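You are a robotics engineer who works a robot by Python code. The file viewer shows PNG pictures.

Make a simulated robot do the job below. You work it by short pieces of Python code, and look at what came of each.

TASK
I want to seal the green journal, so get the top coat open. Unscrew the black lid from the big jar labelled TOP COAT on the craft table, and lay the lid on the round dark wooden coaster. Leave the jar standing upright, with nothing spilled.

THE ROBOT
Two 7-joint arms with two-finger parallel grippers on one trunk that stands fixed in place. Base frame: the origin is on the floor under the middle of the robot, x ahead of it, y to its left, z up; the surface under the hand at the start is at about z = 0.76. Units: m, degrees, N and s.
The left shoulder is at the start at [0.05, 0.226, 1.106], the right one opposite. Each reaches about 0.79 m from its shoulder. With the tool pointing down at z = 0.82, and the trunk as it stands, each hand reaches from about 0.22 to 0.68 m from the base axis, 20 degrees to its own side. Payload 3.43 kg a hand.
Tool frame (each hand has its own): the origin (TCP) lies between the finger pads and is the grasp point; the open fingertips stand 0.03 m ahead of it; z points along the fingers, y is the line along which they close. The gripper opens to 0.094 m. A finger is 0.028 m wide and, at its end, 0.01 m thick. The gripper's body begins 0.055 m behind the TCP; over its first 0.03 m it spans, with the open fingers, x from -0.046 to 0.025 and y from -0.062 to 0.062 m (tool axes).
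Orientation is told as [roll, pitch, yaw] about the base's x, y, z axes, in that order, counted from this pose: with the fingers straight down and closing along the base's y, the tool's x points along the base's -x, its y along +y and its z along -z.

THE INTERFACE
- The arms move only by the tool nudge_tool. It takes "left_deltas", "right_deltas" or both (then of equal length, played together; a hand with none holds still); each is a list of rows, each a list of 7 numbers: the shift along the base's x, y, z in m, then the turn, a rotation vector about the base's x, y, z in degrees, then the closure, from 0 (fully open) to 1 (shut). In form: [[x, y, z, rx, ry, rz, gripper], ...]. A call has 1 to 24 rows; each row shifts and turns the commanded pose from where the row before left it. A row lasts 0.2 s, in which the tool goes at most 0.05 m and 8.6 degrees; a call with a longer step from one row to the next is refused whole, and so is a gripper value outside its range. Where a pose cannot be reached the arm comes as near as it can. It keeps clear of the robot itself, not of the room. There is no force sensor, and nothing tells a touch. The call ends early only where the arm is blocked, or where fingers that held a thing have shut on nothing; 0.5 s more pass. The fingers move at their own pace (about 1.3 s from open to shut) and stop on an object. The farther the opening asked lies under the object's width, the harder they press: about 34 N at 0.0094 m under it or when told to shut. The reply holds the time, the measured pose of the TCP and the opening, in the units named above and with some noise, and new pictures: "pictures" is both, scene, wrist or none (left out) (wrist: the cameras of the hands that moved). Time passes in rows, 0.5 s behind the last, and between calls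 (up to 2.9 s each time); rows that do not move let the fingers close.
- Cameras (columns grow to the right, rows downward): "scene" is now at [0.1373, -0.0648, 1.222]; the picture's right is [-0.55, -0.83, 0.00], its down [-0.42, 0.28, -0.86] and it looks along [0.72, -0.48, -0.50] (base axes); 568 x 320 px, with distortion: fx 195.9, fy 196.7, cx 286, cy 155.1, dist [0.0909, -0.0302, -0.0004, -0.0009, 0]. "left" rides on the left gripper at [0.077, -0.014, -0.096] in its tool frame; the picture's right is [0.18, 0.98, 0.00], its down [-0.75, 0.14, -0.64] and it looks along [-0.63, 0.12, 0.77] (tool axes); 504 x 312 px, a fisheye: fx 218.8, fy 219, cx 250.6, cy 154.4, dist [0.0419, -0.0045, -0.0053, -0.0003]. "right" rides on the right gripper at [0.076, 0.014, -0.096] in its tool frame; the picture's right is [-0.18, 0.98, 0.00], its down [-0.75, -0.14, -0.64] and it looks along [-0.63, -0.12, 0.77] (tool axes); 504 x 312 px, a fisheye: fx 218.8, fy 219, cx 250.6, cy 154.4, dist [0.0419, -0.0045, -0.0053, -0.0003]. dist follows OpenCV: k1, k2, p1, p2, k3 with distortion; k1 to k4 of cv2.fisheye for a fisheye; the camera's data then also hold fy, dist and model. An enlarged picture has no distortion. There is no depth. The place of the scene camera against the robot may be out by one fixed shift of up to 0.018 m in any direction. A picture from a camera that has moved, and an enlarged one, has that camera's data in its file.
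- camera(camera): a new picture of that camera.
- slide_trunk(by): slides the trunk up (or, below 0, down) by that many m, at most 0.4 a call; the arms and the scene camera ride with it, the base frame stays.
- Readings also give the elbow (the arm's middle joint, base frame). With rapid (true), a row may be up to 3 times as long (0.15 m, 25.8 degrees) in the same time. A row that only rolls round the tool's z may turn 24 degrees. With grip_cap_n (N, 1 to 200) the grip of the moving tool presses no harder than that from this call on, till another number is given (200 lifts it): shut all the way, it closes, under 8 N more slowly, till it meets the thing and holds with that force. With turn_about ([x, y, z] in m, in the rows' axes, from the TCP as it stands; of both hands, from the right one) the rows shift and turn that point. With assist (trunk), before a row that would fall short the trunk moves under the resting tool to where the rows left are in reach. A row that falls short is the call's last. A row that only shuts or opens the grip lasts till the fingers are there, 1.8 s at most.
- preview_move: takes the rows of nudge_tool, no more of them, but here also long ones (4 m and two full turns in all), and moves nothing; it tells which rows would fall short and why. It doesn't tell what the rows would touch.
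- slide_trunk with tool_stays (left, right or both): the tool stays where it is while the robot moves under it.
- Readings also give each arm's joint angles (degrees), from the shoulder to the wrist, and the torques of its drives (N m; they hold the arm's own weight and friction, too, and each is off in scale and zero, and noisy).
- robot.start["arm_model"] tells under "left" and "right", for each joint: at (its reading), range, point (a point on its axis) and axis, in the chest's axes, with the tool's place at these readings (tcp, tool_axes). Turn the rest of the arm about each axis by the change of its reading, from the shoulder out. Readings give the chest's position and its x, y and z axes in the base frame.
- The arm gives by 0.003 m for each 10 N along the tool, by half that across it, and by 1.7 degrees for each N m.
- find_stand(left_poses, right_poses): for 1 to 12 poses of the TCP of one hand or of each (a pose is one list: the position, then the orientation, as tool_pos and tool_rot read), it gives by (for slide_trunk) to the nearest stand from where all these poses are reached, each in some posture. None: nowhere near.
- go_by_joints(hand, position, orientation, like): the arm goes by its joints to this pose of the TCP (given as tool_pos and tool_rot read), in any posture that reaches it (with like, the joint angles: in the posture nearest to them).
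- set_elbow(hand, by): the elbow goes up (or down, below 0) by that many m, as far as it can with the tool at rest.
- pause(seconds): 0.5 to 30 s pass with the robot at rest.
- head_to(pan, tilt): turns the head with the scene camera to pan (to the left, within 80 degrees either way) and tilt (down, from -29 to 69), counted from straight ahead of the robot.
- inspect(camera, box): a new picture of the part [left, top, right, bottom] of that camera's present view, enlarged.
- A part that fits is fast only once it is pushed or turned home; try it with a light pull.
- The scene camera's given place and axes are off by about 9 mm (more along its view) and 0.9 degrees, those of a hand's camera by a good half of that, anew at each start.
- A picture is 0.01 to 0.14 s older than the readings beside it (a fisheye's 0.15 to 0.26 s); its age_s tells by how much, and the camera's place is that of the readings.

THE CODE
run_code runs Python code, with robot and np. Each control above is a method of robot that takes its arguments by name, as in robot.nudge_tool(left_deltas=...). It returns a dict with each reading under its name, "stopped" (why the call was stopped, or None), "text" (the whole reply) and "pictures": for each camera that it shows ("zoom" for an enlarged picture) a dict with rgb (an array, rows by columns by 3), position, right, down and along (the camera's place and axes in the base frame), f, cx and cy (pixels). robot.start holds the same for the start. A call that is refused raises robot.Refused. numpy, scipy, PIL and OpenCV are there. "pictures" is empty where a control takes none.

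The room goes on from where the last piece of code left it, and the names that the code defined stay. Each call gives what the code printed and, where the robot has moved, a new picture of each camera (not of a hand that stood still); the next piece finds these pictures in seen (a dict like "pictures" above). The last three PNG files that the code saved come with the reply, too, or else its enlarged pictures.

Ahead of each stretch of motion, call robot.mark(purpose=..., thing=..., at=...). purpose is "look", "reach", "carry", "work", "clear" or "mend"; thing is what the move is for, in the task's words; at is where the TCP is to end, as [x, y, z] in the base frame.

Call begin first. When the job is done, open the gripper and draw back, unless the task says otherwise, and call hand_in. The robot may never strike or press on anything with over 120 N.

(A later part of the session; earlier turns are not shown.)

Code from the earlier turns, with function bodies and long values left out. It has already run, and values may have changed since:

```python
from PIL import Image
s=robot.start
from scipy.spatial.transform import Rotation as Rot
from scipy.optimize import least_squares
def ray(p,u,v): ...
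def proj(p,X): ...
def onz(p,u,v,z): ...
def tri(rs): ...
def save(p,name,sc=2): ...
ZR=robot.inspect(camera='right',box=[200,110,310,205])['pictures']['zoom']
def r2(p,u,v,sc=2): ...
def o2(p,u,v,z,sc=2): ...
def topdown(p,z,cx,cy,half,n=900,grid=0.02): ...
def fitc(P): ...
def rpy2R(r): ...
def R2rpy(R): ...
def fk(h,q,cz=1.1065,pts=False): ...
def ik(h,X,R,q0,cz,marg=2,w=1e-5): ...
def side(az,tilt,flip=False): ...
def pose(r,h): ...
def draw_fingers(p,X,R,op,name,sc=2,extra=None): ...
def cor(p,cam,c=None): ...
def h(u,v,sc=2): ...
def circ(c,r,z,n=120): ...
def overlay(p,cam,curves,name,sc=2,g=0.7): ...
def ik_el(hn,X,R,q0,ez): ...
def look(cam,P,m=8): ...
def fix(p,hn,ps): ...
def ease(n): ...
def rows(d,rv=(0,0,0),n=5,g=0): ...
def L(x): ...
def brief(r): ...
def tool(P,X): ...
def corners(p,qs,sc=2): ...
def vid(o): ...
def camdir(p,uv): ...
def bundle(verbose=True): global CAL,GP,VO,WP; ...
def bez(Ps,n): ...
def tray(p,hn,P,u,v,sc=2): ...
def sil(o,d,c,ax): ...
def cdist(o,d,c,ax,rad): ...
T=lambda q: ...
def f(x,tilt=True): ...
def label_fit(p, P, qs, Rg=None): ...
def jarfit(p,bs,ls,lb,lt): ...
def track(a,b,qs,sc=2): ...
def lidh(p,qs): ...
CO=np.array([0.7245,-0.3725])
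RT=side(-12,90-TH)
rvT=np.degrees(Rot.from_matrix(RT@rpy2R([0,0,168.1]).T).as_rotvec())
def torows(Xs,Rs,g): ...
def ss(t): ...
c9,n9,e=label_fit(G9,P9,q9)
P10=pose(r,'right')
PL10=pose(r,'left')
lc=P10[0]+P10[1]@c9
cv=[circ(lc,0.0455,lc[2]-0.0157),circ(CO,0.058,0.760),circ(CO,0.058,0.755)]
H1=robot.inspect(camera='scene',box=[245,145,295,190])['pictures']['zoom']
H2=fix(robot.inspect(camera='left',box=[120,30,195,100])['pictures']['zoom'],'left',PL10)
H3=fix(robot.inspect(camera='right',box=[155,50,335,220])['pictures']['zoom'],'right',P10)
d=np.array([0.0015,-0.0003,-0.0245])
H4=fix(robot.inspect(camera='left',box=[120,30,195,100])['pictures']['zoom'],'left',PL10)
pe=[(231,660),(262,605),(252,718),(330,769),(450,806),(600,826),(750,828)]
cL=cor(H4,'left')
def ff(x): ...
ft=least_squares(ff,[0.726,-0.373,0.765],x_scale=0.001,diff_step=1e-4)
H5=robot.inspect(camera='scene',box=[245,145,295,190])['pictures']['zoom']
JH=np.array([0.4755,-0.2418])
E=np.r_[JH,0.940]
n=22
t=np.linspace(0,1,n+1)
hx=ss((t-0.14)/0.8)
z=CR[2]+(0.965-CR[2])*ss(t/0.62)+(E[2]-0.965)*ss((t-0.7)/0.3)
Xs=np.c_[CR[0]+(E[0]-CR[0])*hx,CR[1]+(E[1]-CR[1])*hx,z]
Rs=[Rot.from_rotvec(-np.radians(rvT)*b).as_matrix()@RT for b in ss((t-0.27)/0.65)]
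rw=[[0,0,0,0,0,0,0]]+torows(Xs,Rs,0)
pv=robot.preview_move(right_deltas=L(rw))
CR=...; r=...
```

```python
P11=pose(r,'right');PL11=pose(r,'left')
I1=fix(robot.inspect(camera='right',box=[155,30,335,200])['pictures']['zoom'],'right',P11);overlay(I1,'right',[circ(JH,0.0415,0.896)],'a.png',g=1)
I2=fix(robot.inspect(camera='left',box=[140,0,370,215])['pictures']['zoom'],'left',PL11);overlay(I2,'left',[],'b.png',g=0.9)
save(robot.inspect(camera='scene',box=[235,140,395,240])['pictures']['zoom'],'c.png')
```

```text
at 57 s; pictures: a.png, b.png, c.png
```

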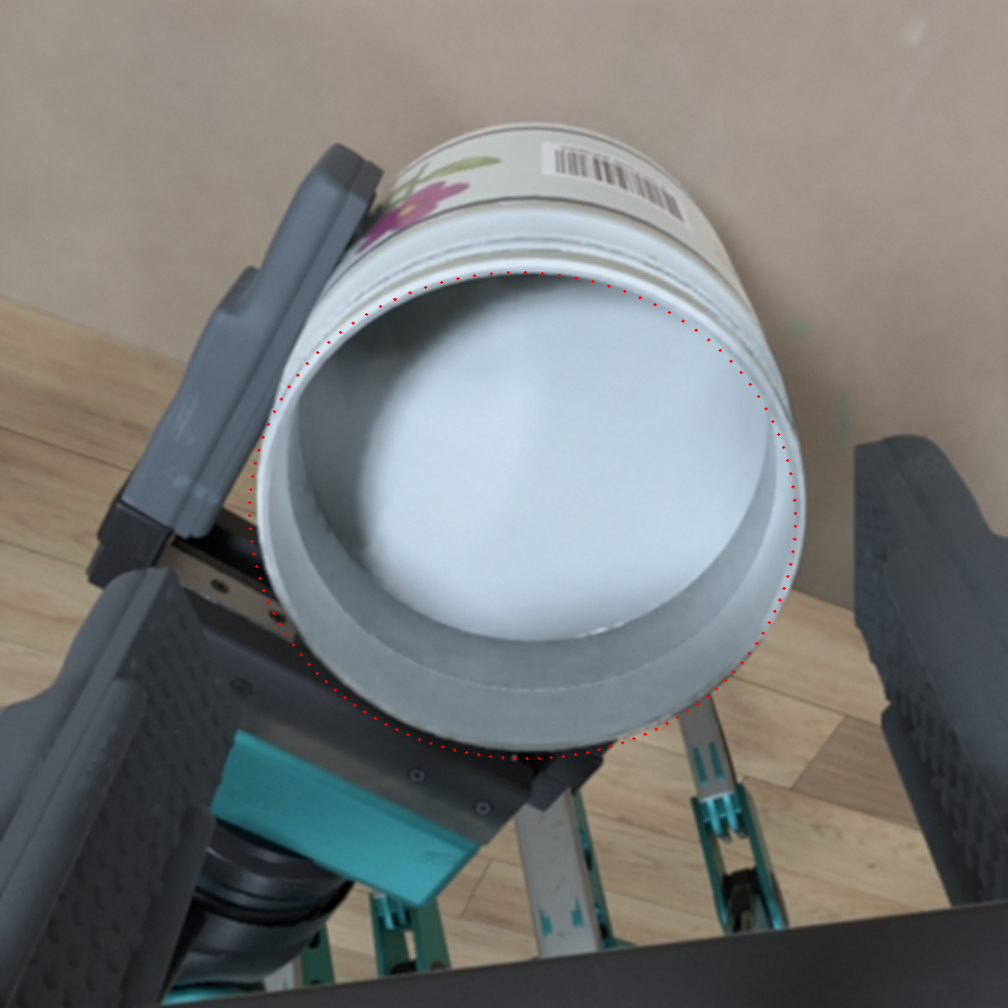

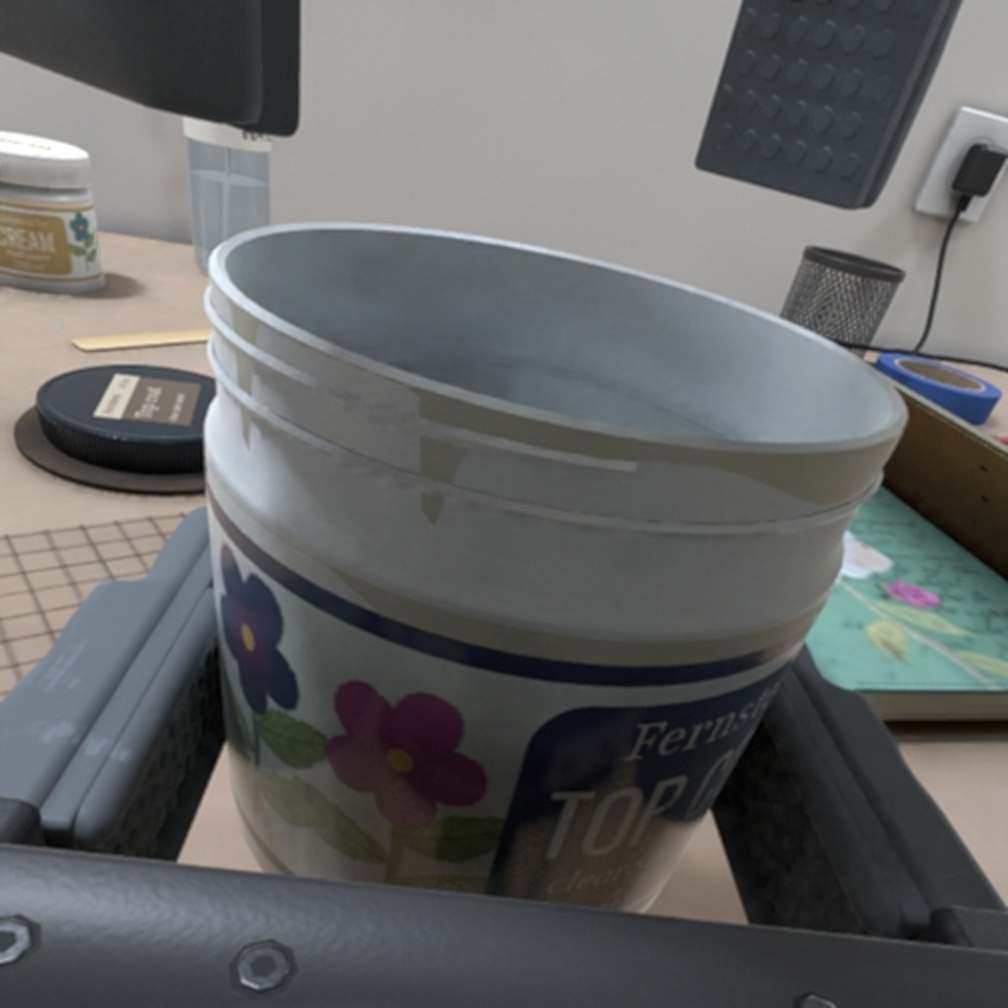

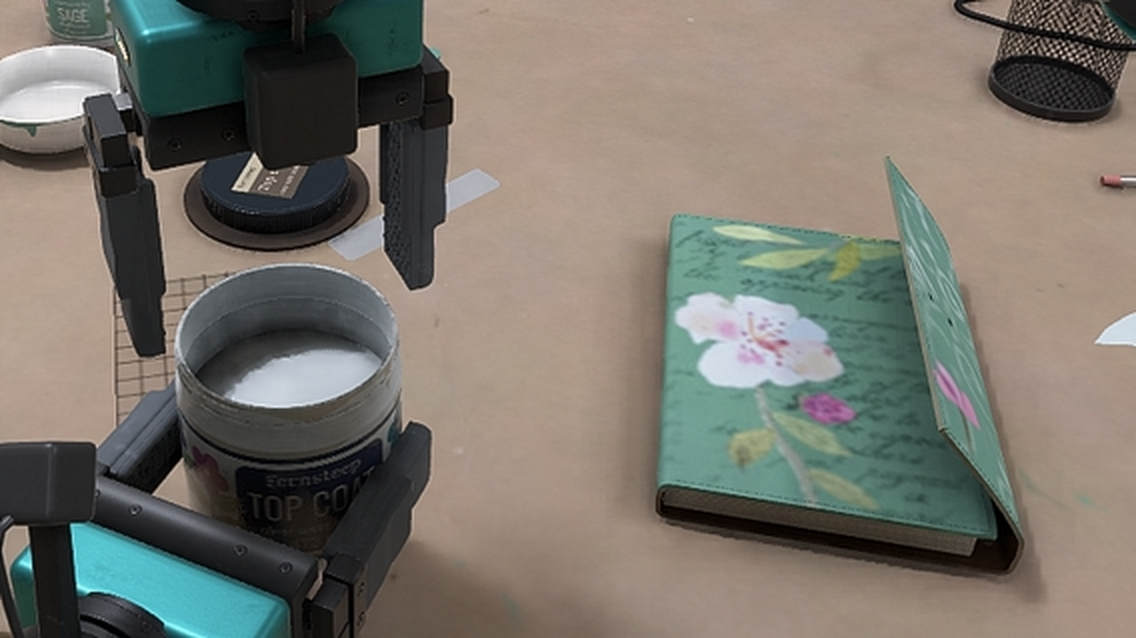

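```python
ax=np.array([1,0,-0.0356]);ax/=np.linalg.norm(ax)
rs=[tray(I2,'left',PL11,*q) for q in [(208,262),(240,232),(320,222),(450,232),(600,260),(750,304),(860,358),(908,412)]]
ft=least_squares(lambda x:[cdist(*q,np.array([0.0498,0,0.0111])+ax*x[0],ax,x[1]) for q in rs],[0.009,0.0415],x_scale=0.001,diff_step=1e-3);print(ft.x,ft.fun);rr_=ft.x[1];rimL=0.0498+ft.x[0]
rs=[tray(I1,'right',P11,*q) for q in [(257,500),(275,600),(340,690),(430,737),(530,752),(620,737),(710,693),(770,620),(801,510),(530,261)]]
ft=least_squares(lambda x:[cdist(*q,x,np.array([0,0,1.]),rr_) for q in rs],[0.001,0.001,0.043],x_scale=0.001,diff_step=1e-3);print(ft.x,ft.fun);rim=ft.x
print('rim above left TCP',rimL,'rim world',P11[0]+P11[1]@rim)
SJ=robot.inspect(camera='scene',box=[235,140,395,240])['pictures']['zoom']
print(tri([r2(cor(SJ,'scene'),657,486),ray(cor(fix(seen['right'],'right',P11),'right'),370,75)]))
print(tri([r2(cor(SJ,'scene'),673,215),r2(cor(ZR,'right'),80,539)]))
```

```text
[0.0071 0.042 ] [0.0004 0.0001 0.0001 0.     0.0002 0.0004 0.     0.0005]
[-0.0012  0.0007  0.0447] [0.0005 0.0001 0.0006 0.0002 0.0001 0.0003 0.0002 0.0002 0.     0.0003]
rim above left TCP 0.056855154019574014 rim world [ 0.4752 -0.2425  0.8938]
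(array([ 0.4095, -0.3928,  0.7722]), [np.float64(0.0023965191211287205), np.float64(0.002396519121128723)])
(array([ 0.5563, -0.5496,  0.7741]), [np.float64(0.0003135106463844194), np.float64(0.0003135106463846145)])
at 57 s; pictures: 107_zoom.png
```

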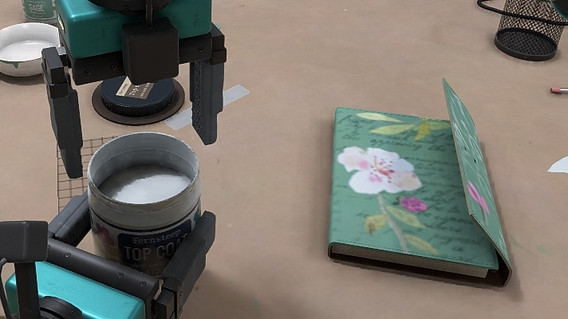

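```python
d=P11[1]@[-0.0009,0.0007,0]+[0,0,-0.0465]
robot.mark(purpose='reach',thing='open TOP COAT jar',at=(CR+d).tolist())
r=robot.nudge_tool(right_deltas=L(rows(d,n=7,g=0)+[[0,0,0,0,0,0,0],[0,0,0,0,0,0,1]]));CR=CR+d;brief(r);print(CR)
P12=pose(r,'right')
K1=fix(robot.inspect(camera='left',box=[140,0,370,215])['pictures']['zoom'],'left',PL11);overlay(K1,'left',[],'a.png',g=0.7)
K2=fix(robot.inspect(camera='right',box=[140,30,360,230])['pictures']['zoom'],'right',P12);save(K2,'b.png')
save(robot.inspect(camera='scene',box=[230,155,310,240])['pictures']['zoom'],'c.png')
```

```text
stopped: None t 59.8
left [0.4668, -0.2311, 0.8389] [1.8, 87.9, 123.6] 0.0883 
  q [51.4, -0.1, -91.4, 72.7, 117.5, 21.4, 117.8] 
  tq [12.86, -3.65, 6.3, 2.86, -0.41, 0.81, 0.14] el [0.286, 0.2036, 0.9168]
right [0.4737, -0.2435, 0.8924] [-0.1, 0.0, 167.9] 0.0869 
  q [80.4, 49.5, -81.3, 97.0, -96.0, 92.1, 58.9] 
  tq [13.98, 0.01, 4.98, 0.73, 0.06, 0.11, -0.08] el [0.2573, -0.4429, 1.0729]
[ 0.4745 -0.2423  0.8935]
at 60 s; pictures: scene, right, a.png, b.png, c.png
```

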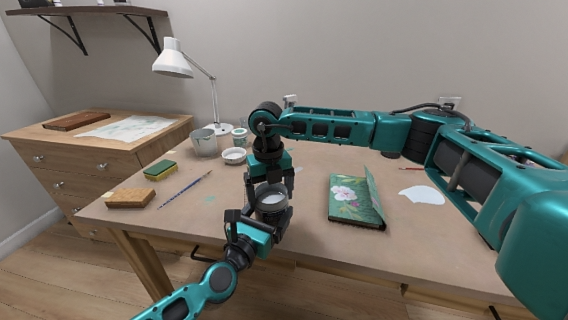

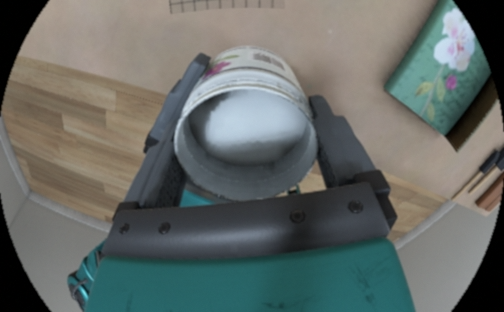

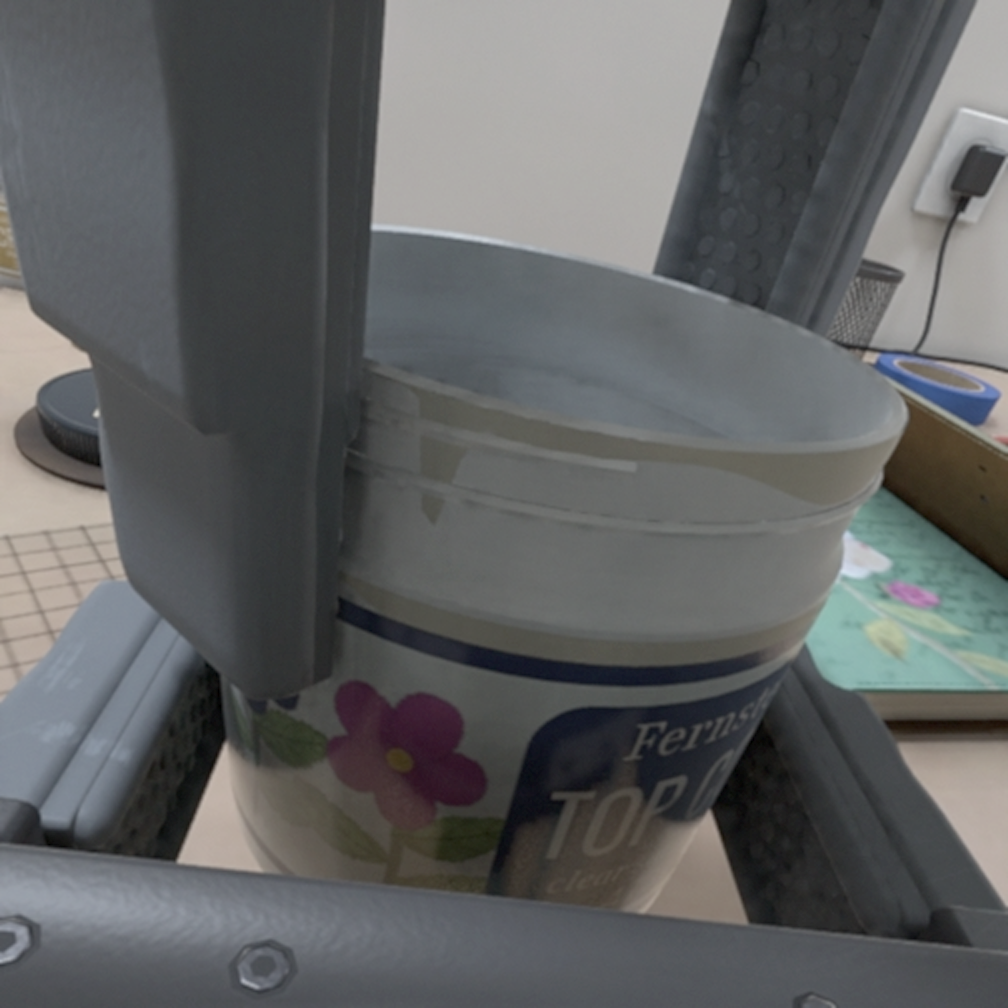

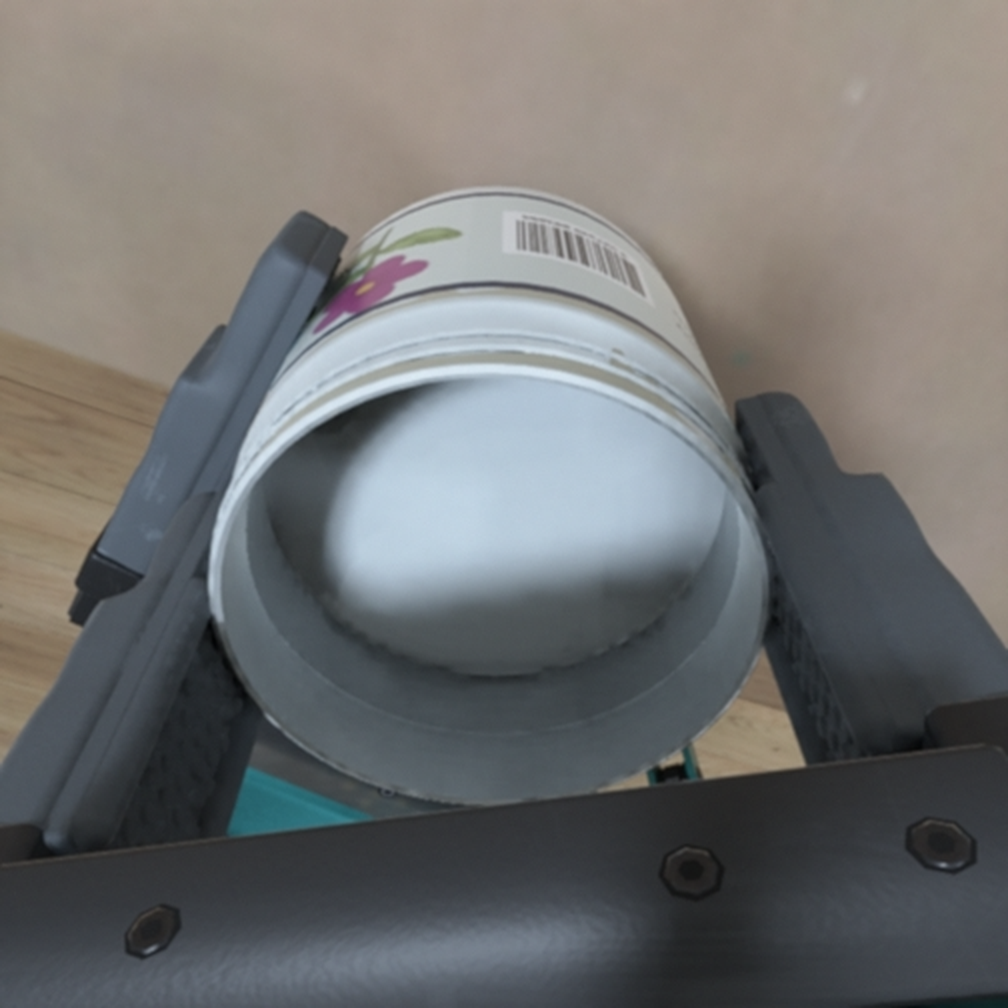

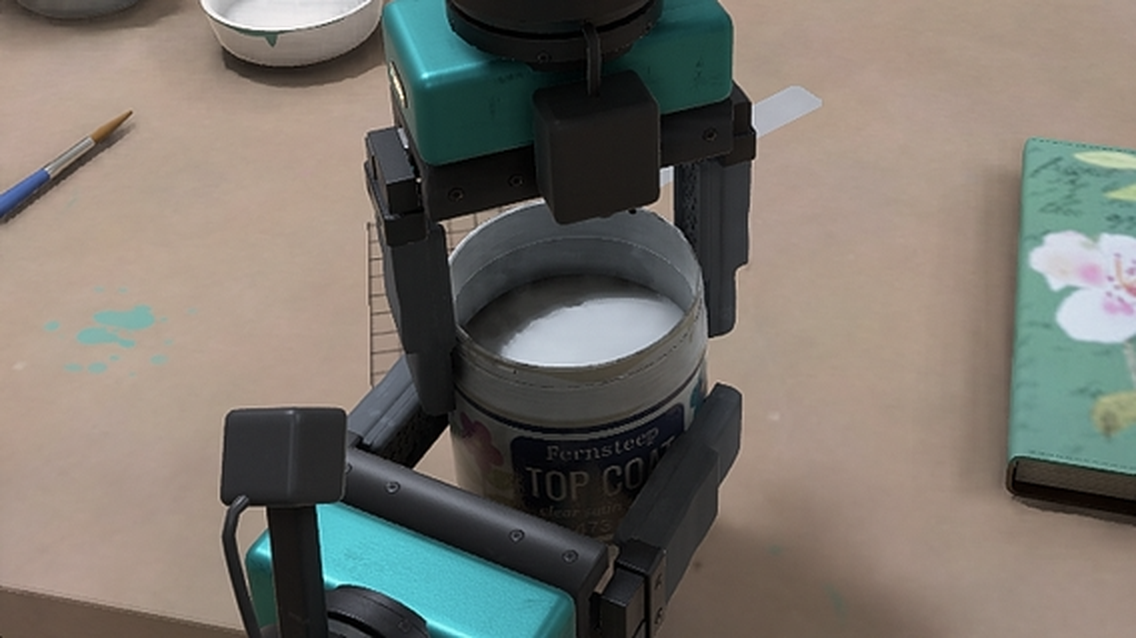

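```python
zl=PL11[1][:,2].copy();zl[2]=0;zl/=np.linalg.norm(zl)
E=np.array([0.533,-0.434,0.8382])
n=24;t=np.linspace(0,1,n+1)
u=ss(t/0.75)[:,None];A_,B_,C_=CR[:2],CR[:2]+0.11*zl[:2],E[:2]
xy=(1-u)**2*A_+2*u*(1-u)*B_+u**2*C_
z=CR[2]+(E[2]-CR[2])*ss((t-0.42)/0.58)
path=np.c_[xy,z];lp=np.outer(ss(t/0.6),-0.09*zl)+np.outer(ss((t-0.3)/0.35),[0,0,0.03])
rr=[[*d,0,0,0,1] for d in np.diff(path,axis=0)];ll=[[*d,0,0,0,0] for d in np.diff(lp,axis=0)]
pv=robot.preview_move(right_deltas=L(rr),left_deltas=L(ll));print(pv['text'])
if 'every row' in pv['text']:
    robot.mark(purpose='clear',thing='TOP COAT jar (left hand lets go)',at=PL11[0].tolist())
    r=robot.nudge_tool(left_deltas=[[0,0,0,0,0,0,0]]);brief(r)
    if r['left_opening']>0.093 and r['right_opening']>0.085:
        robot.mark(purpose='carry',thing='open TOP COAT jar, back to its place on the table',at=E.tolist())
        r=robot.nudge_tool(right_deltas=L(rr),left_deltas=L(ll));CR=E;brief(r)
P13=pose(r,'right');PL13=pose(r,'left')
M1=robot.inspect(camera='scene',box=[285,150,340,205])['pictures']['zoom'];overlay(M1,'scene',[circ(E,0.042,0.757)],'a.png')
M2=look('left',np.vstack([circ(E,0.06,0.755),circ(E,0.06,0.87)]));save(M2,'b.png')
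```

```text
every row is in reach
stopped: None t 61.4
left [0.4671, -0.2317, 0.8386] [0.4, 88.0, 122.3] 0.0938 
  q [51.3, -0.2, -91.3, 72.5, 117.0, 21.2, 118.1] 
  tq [10.9, -2.87, 5.27, 1.67, -0.21, 0.43, 0.16] el [0.2862, 0.2036, 0.9135]
right [0.4747, -0.2428, 0.8913] [-0.1, 0.0, 167.9] 0.0869 
  q [80.3, 49.5, -81.4, 97.1, -96.1, 92.0, 59.0] 
  tq [15.79, 0.99, 5.95, 0.84, -0.14, 0.14, -0.05] el [0.2573, -0.4429, 1.0729]
stopped: None t 66.9
left [0.419, -0.1543, 0.8696] [0.8, 88.0, 122.8] 0.0938 
  q [54.8, 16.6, -96.2, 99.4, 131.8, 30.3, 104.8] 
  tq [10.97, -0.73, 5.51, 1.74, -0.25, 0.18, 0.13] el [0.2921, 0.2916, 0.9343]
right [0.5347, -0.4339, 0.8434] [0.0, 0.2, 168.0] 0.0869 
  q [75.9, 53.4, -80.2, 62.3, -96.6, 84.6, 20.5] 
  tq [10.89, 0.54, 2.43, 0.65, 0.01, -0.58, -0.05] el [0.2424, -0.4589, 1.0633]
at 67 s; pictures: scene, right, left, a.png, b.png
```

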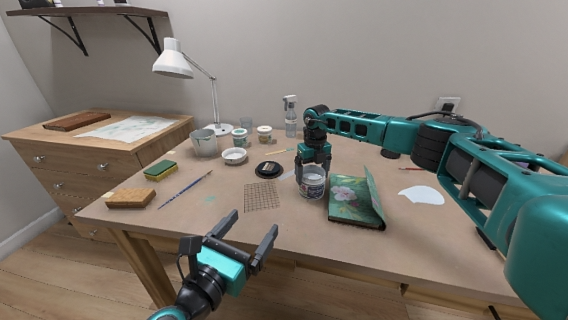

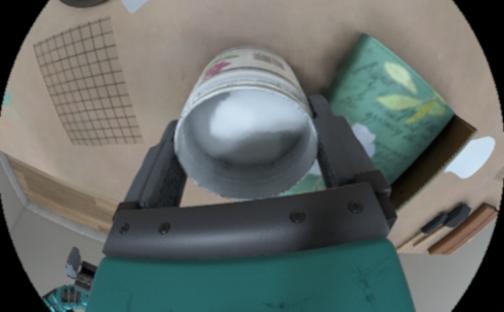

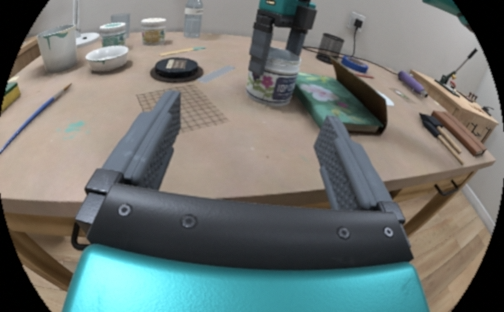

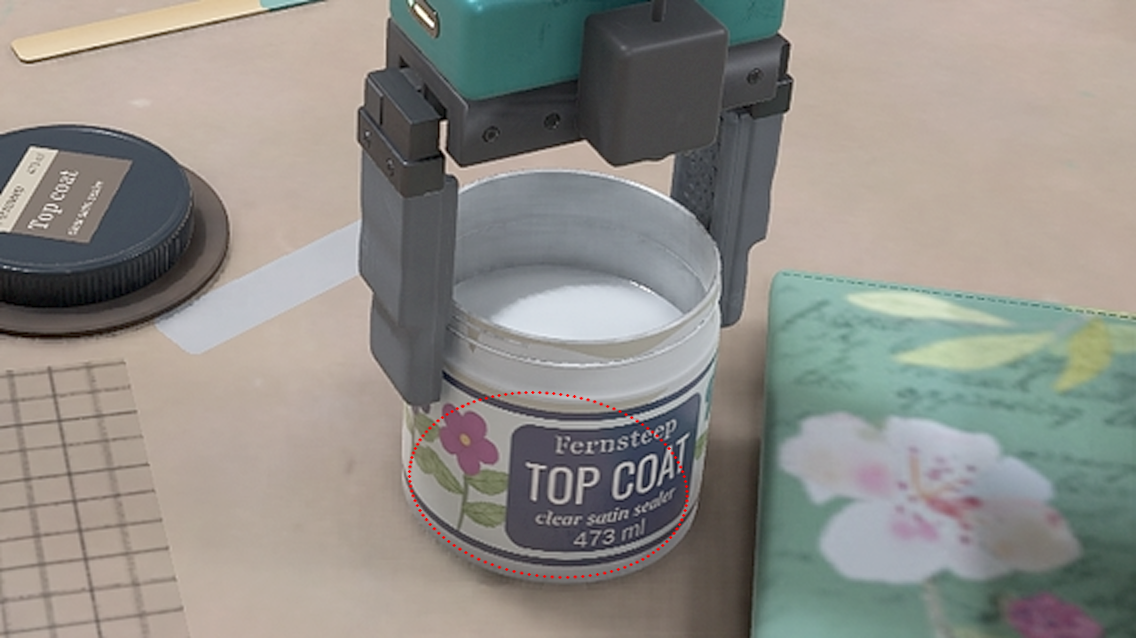

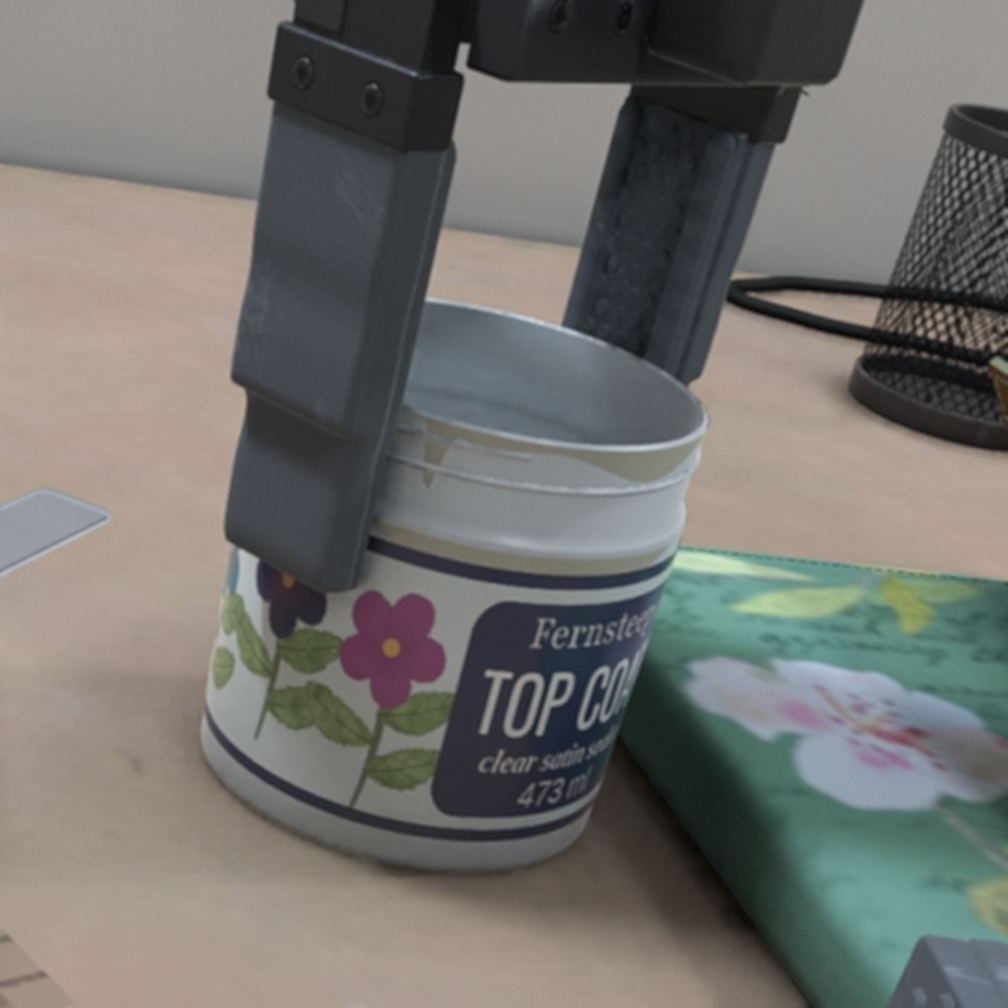

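```python
n=12;t=np.linspace(0,1,n+1)
path=np.outer(ss(t/0.85),[0,0,0.16])+np.outer(ss((t-0.4)/0.6),[-0.09,-0.02,0])
robot.mark(purpose='clear',thing='open TOP COAT jar',at=(CR+path[-1]).tolist())
r=robot.nudge_tool(right_deltas=L([[0,0,0.002,0,0,0,1],[0,0,0,0,0,0,0]]+[[*d,0,0,0,0] for d in np.diff(path,axis=0)]));brief(r)
N1=robot.inspect(camera='scene',box=[240,135,400,235])['pictures']['zoom'];save(N1,'a.png')
save(robot.inspect(camera='left',box=[140,20,330,130])['pictures']['zoom'],'b.png')
now=robot.camera(camera='scene')['pictures']['scene']['rgb']
Image.fromarray(np.vstack([s['pictures']['scene']['rgb'],now])).resize((1136,1280),Image.LANCZOS).save('c.png')
```

```text
stopped: None t 70.4
left [0.4197, -0.1546, 0.8686] [1.5, 88.0, 123.4] 0.0938 
  q [54.8, 16.6, -96.2, 99.4, 131.8, 30.3, 104.8] 
  tq [9.87, -0.37, 5.46, 1.67, -0.37, 0.24, 0.13] el [0.2921, 0.2916, 0.9343]
right [0.4436, -0.4539, 0.9989] [-0.1, 0.2, 168.0] 0.0942 
  q [91.0, 71.8, -76.0, 86.7, -90.6, 104.8, 26.9] 
  tq [11.23, -0.28, 4.99, -0.15, -0.14, 0.2, -0.11] el [0.1638, -0.5074, 1.1142]
at 70 s; pictures: scene, right, a.png, b.png, c.png
```

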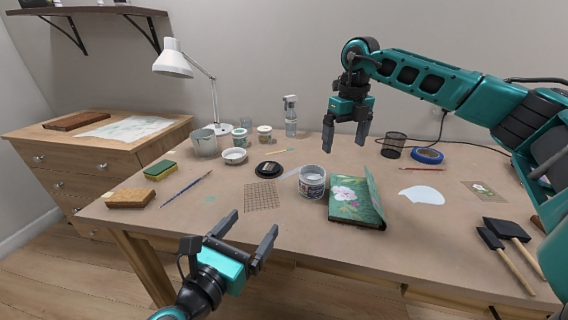

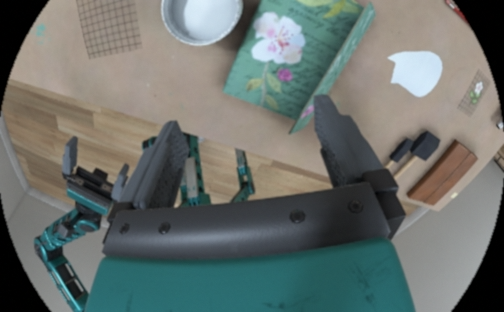

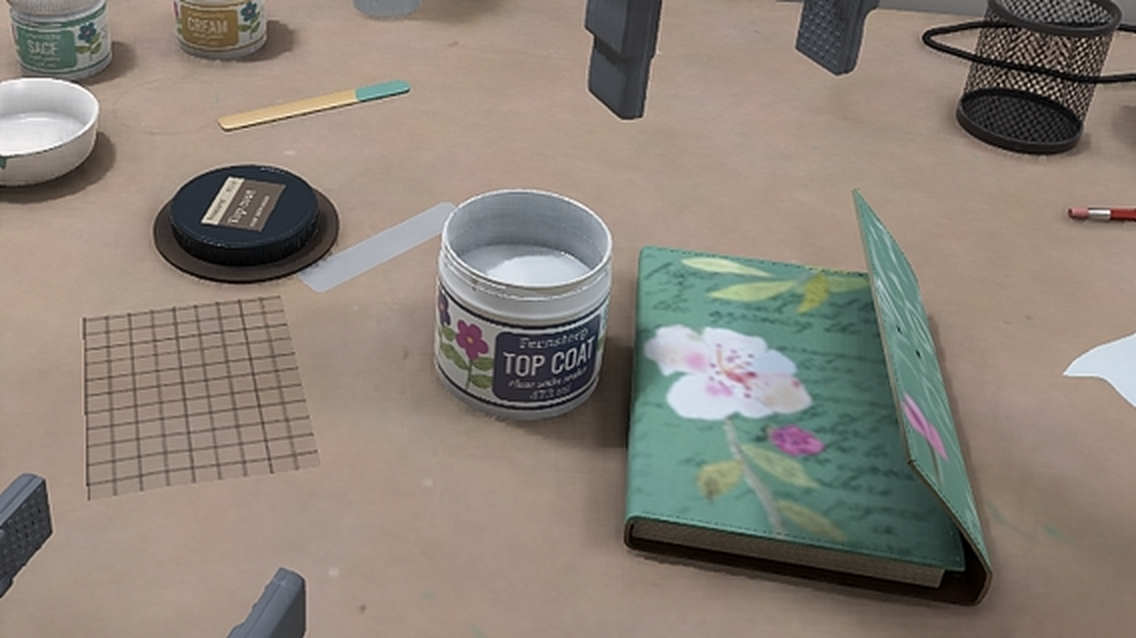

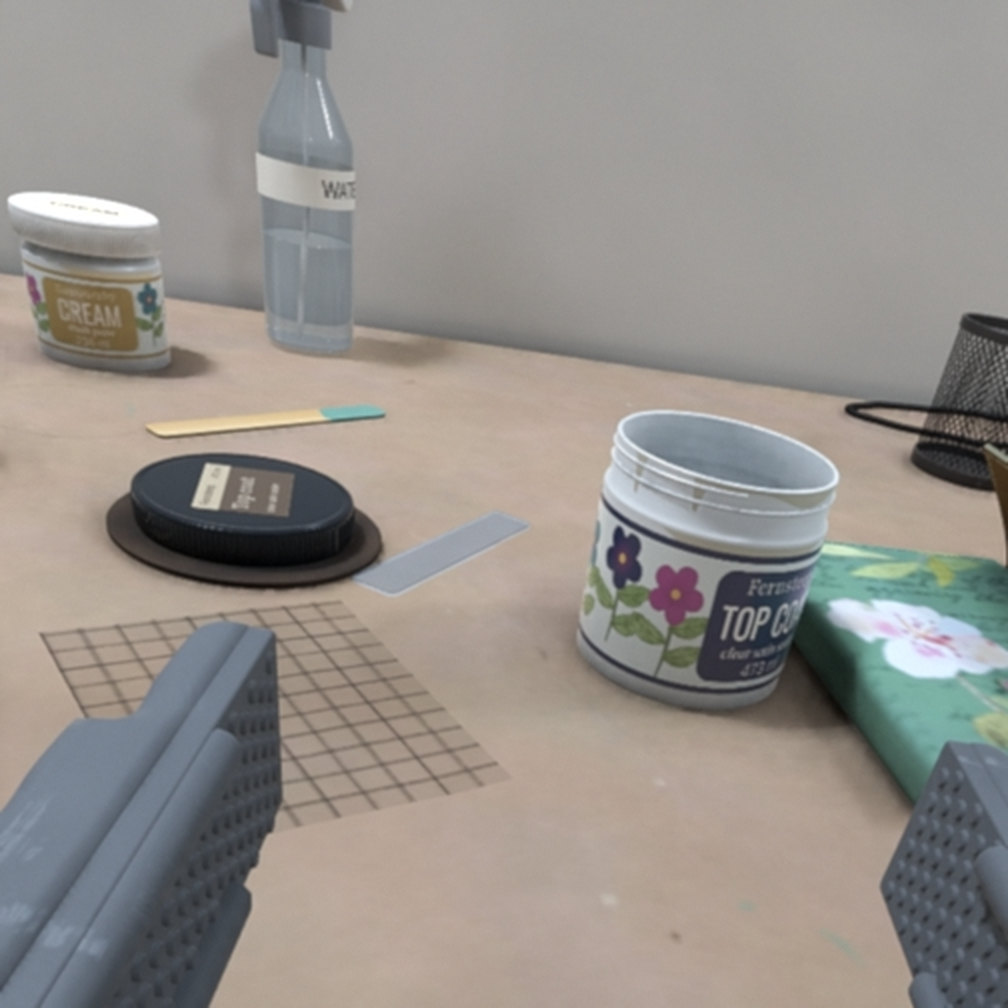

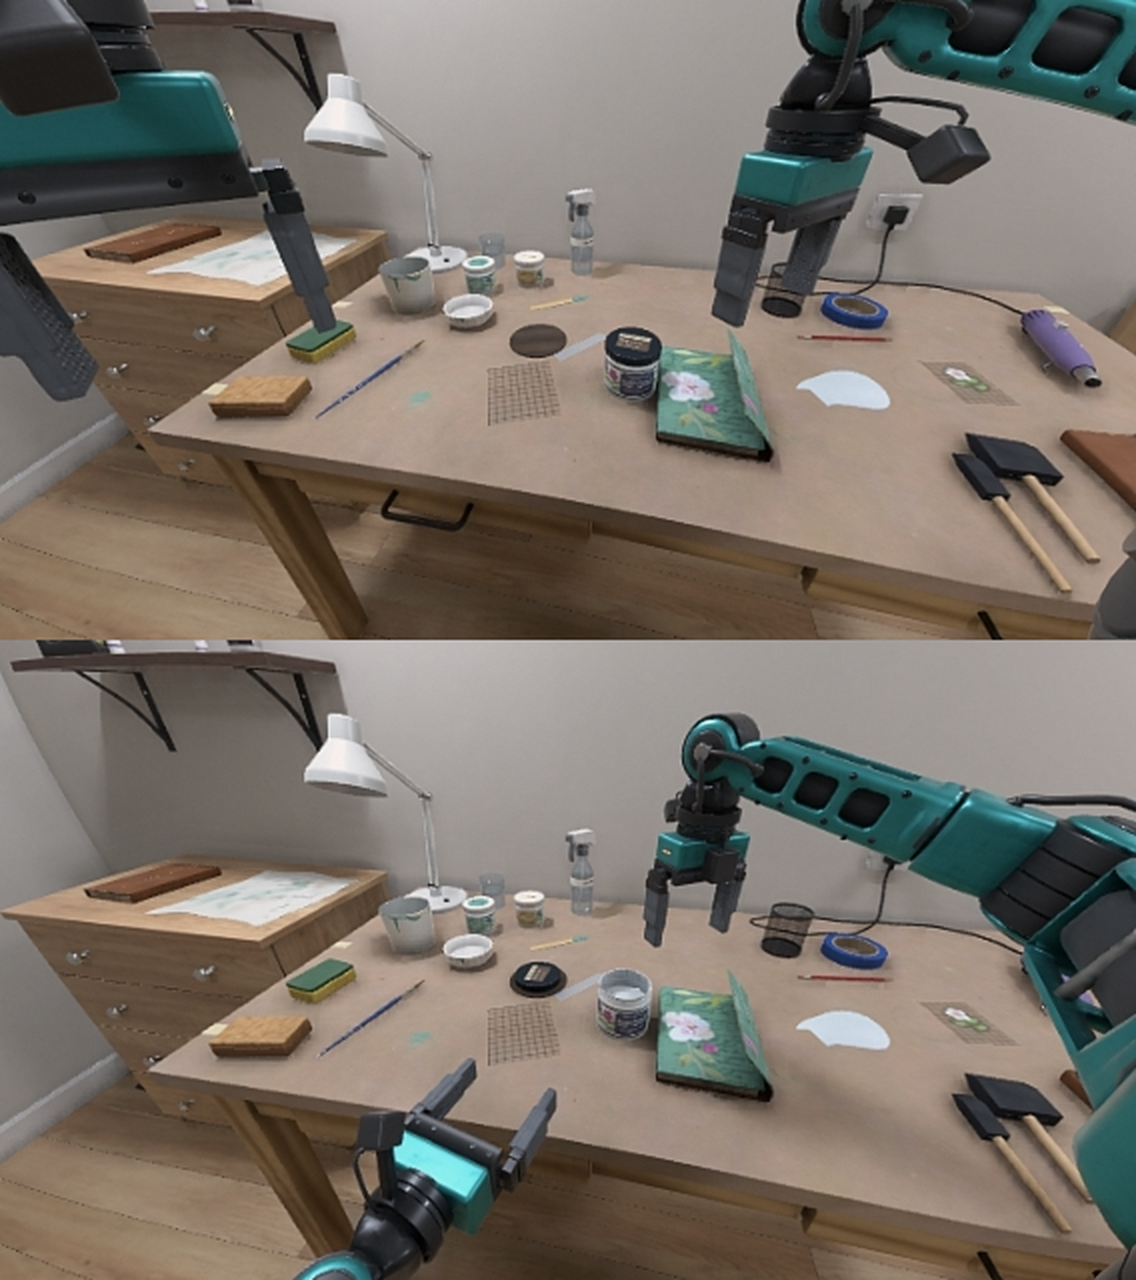

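Request:
hand_in()

```text
Handed in.
```

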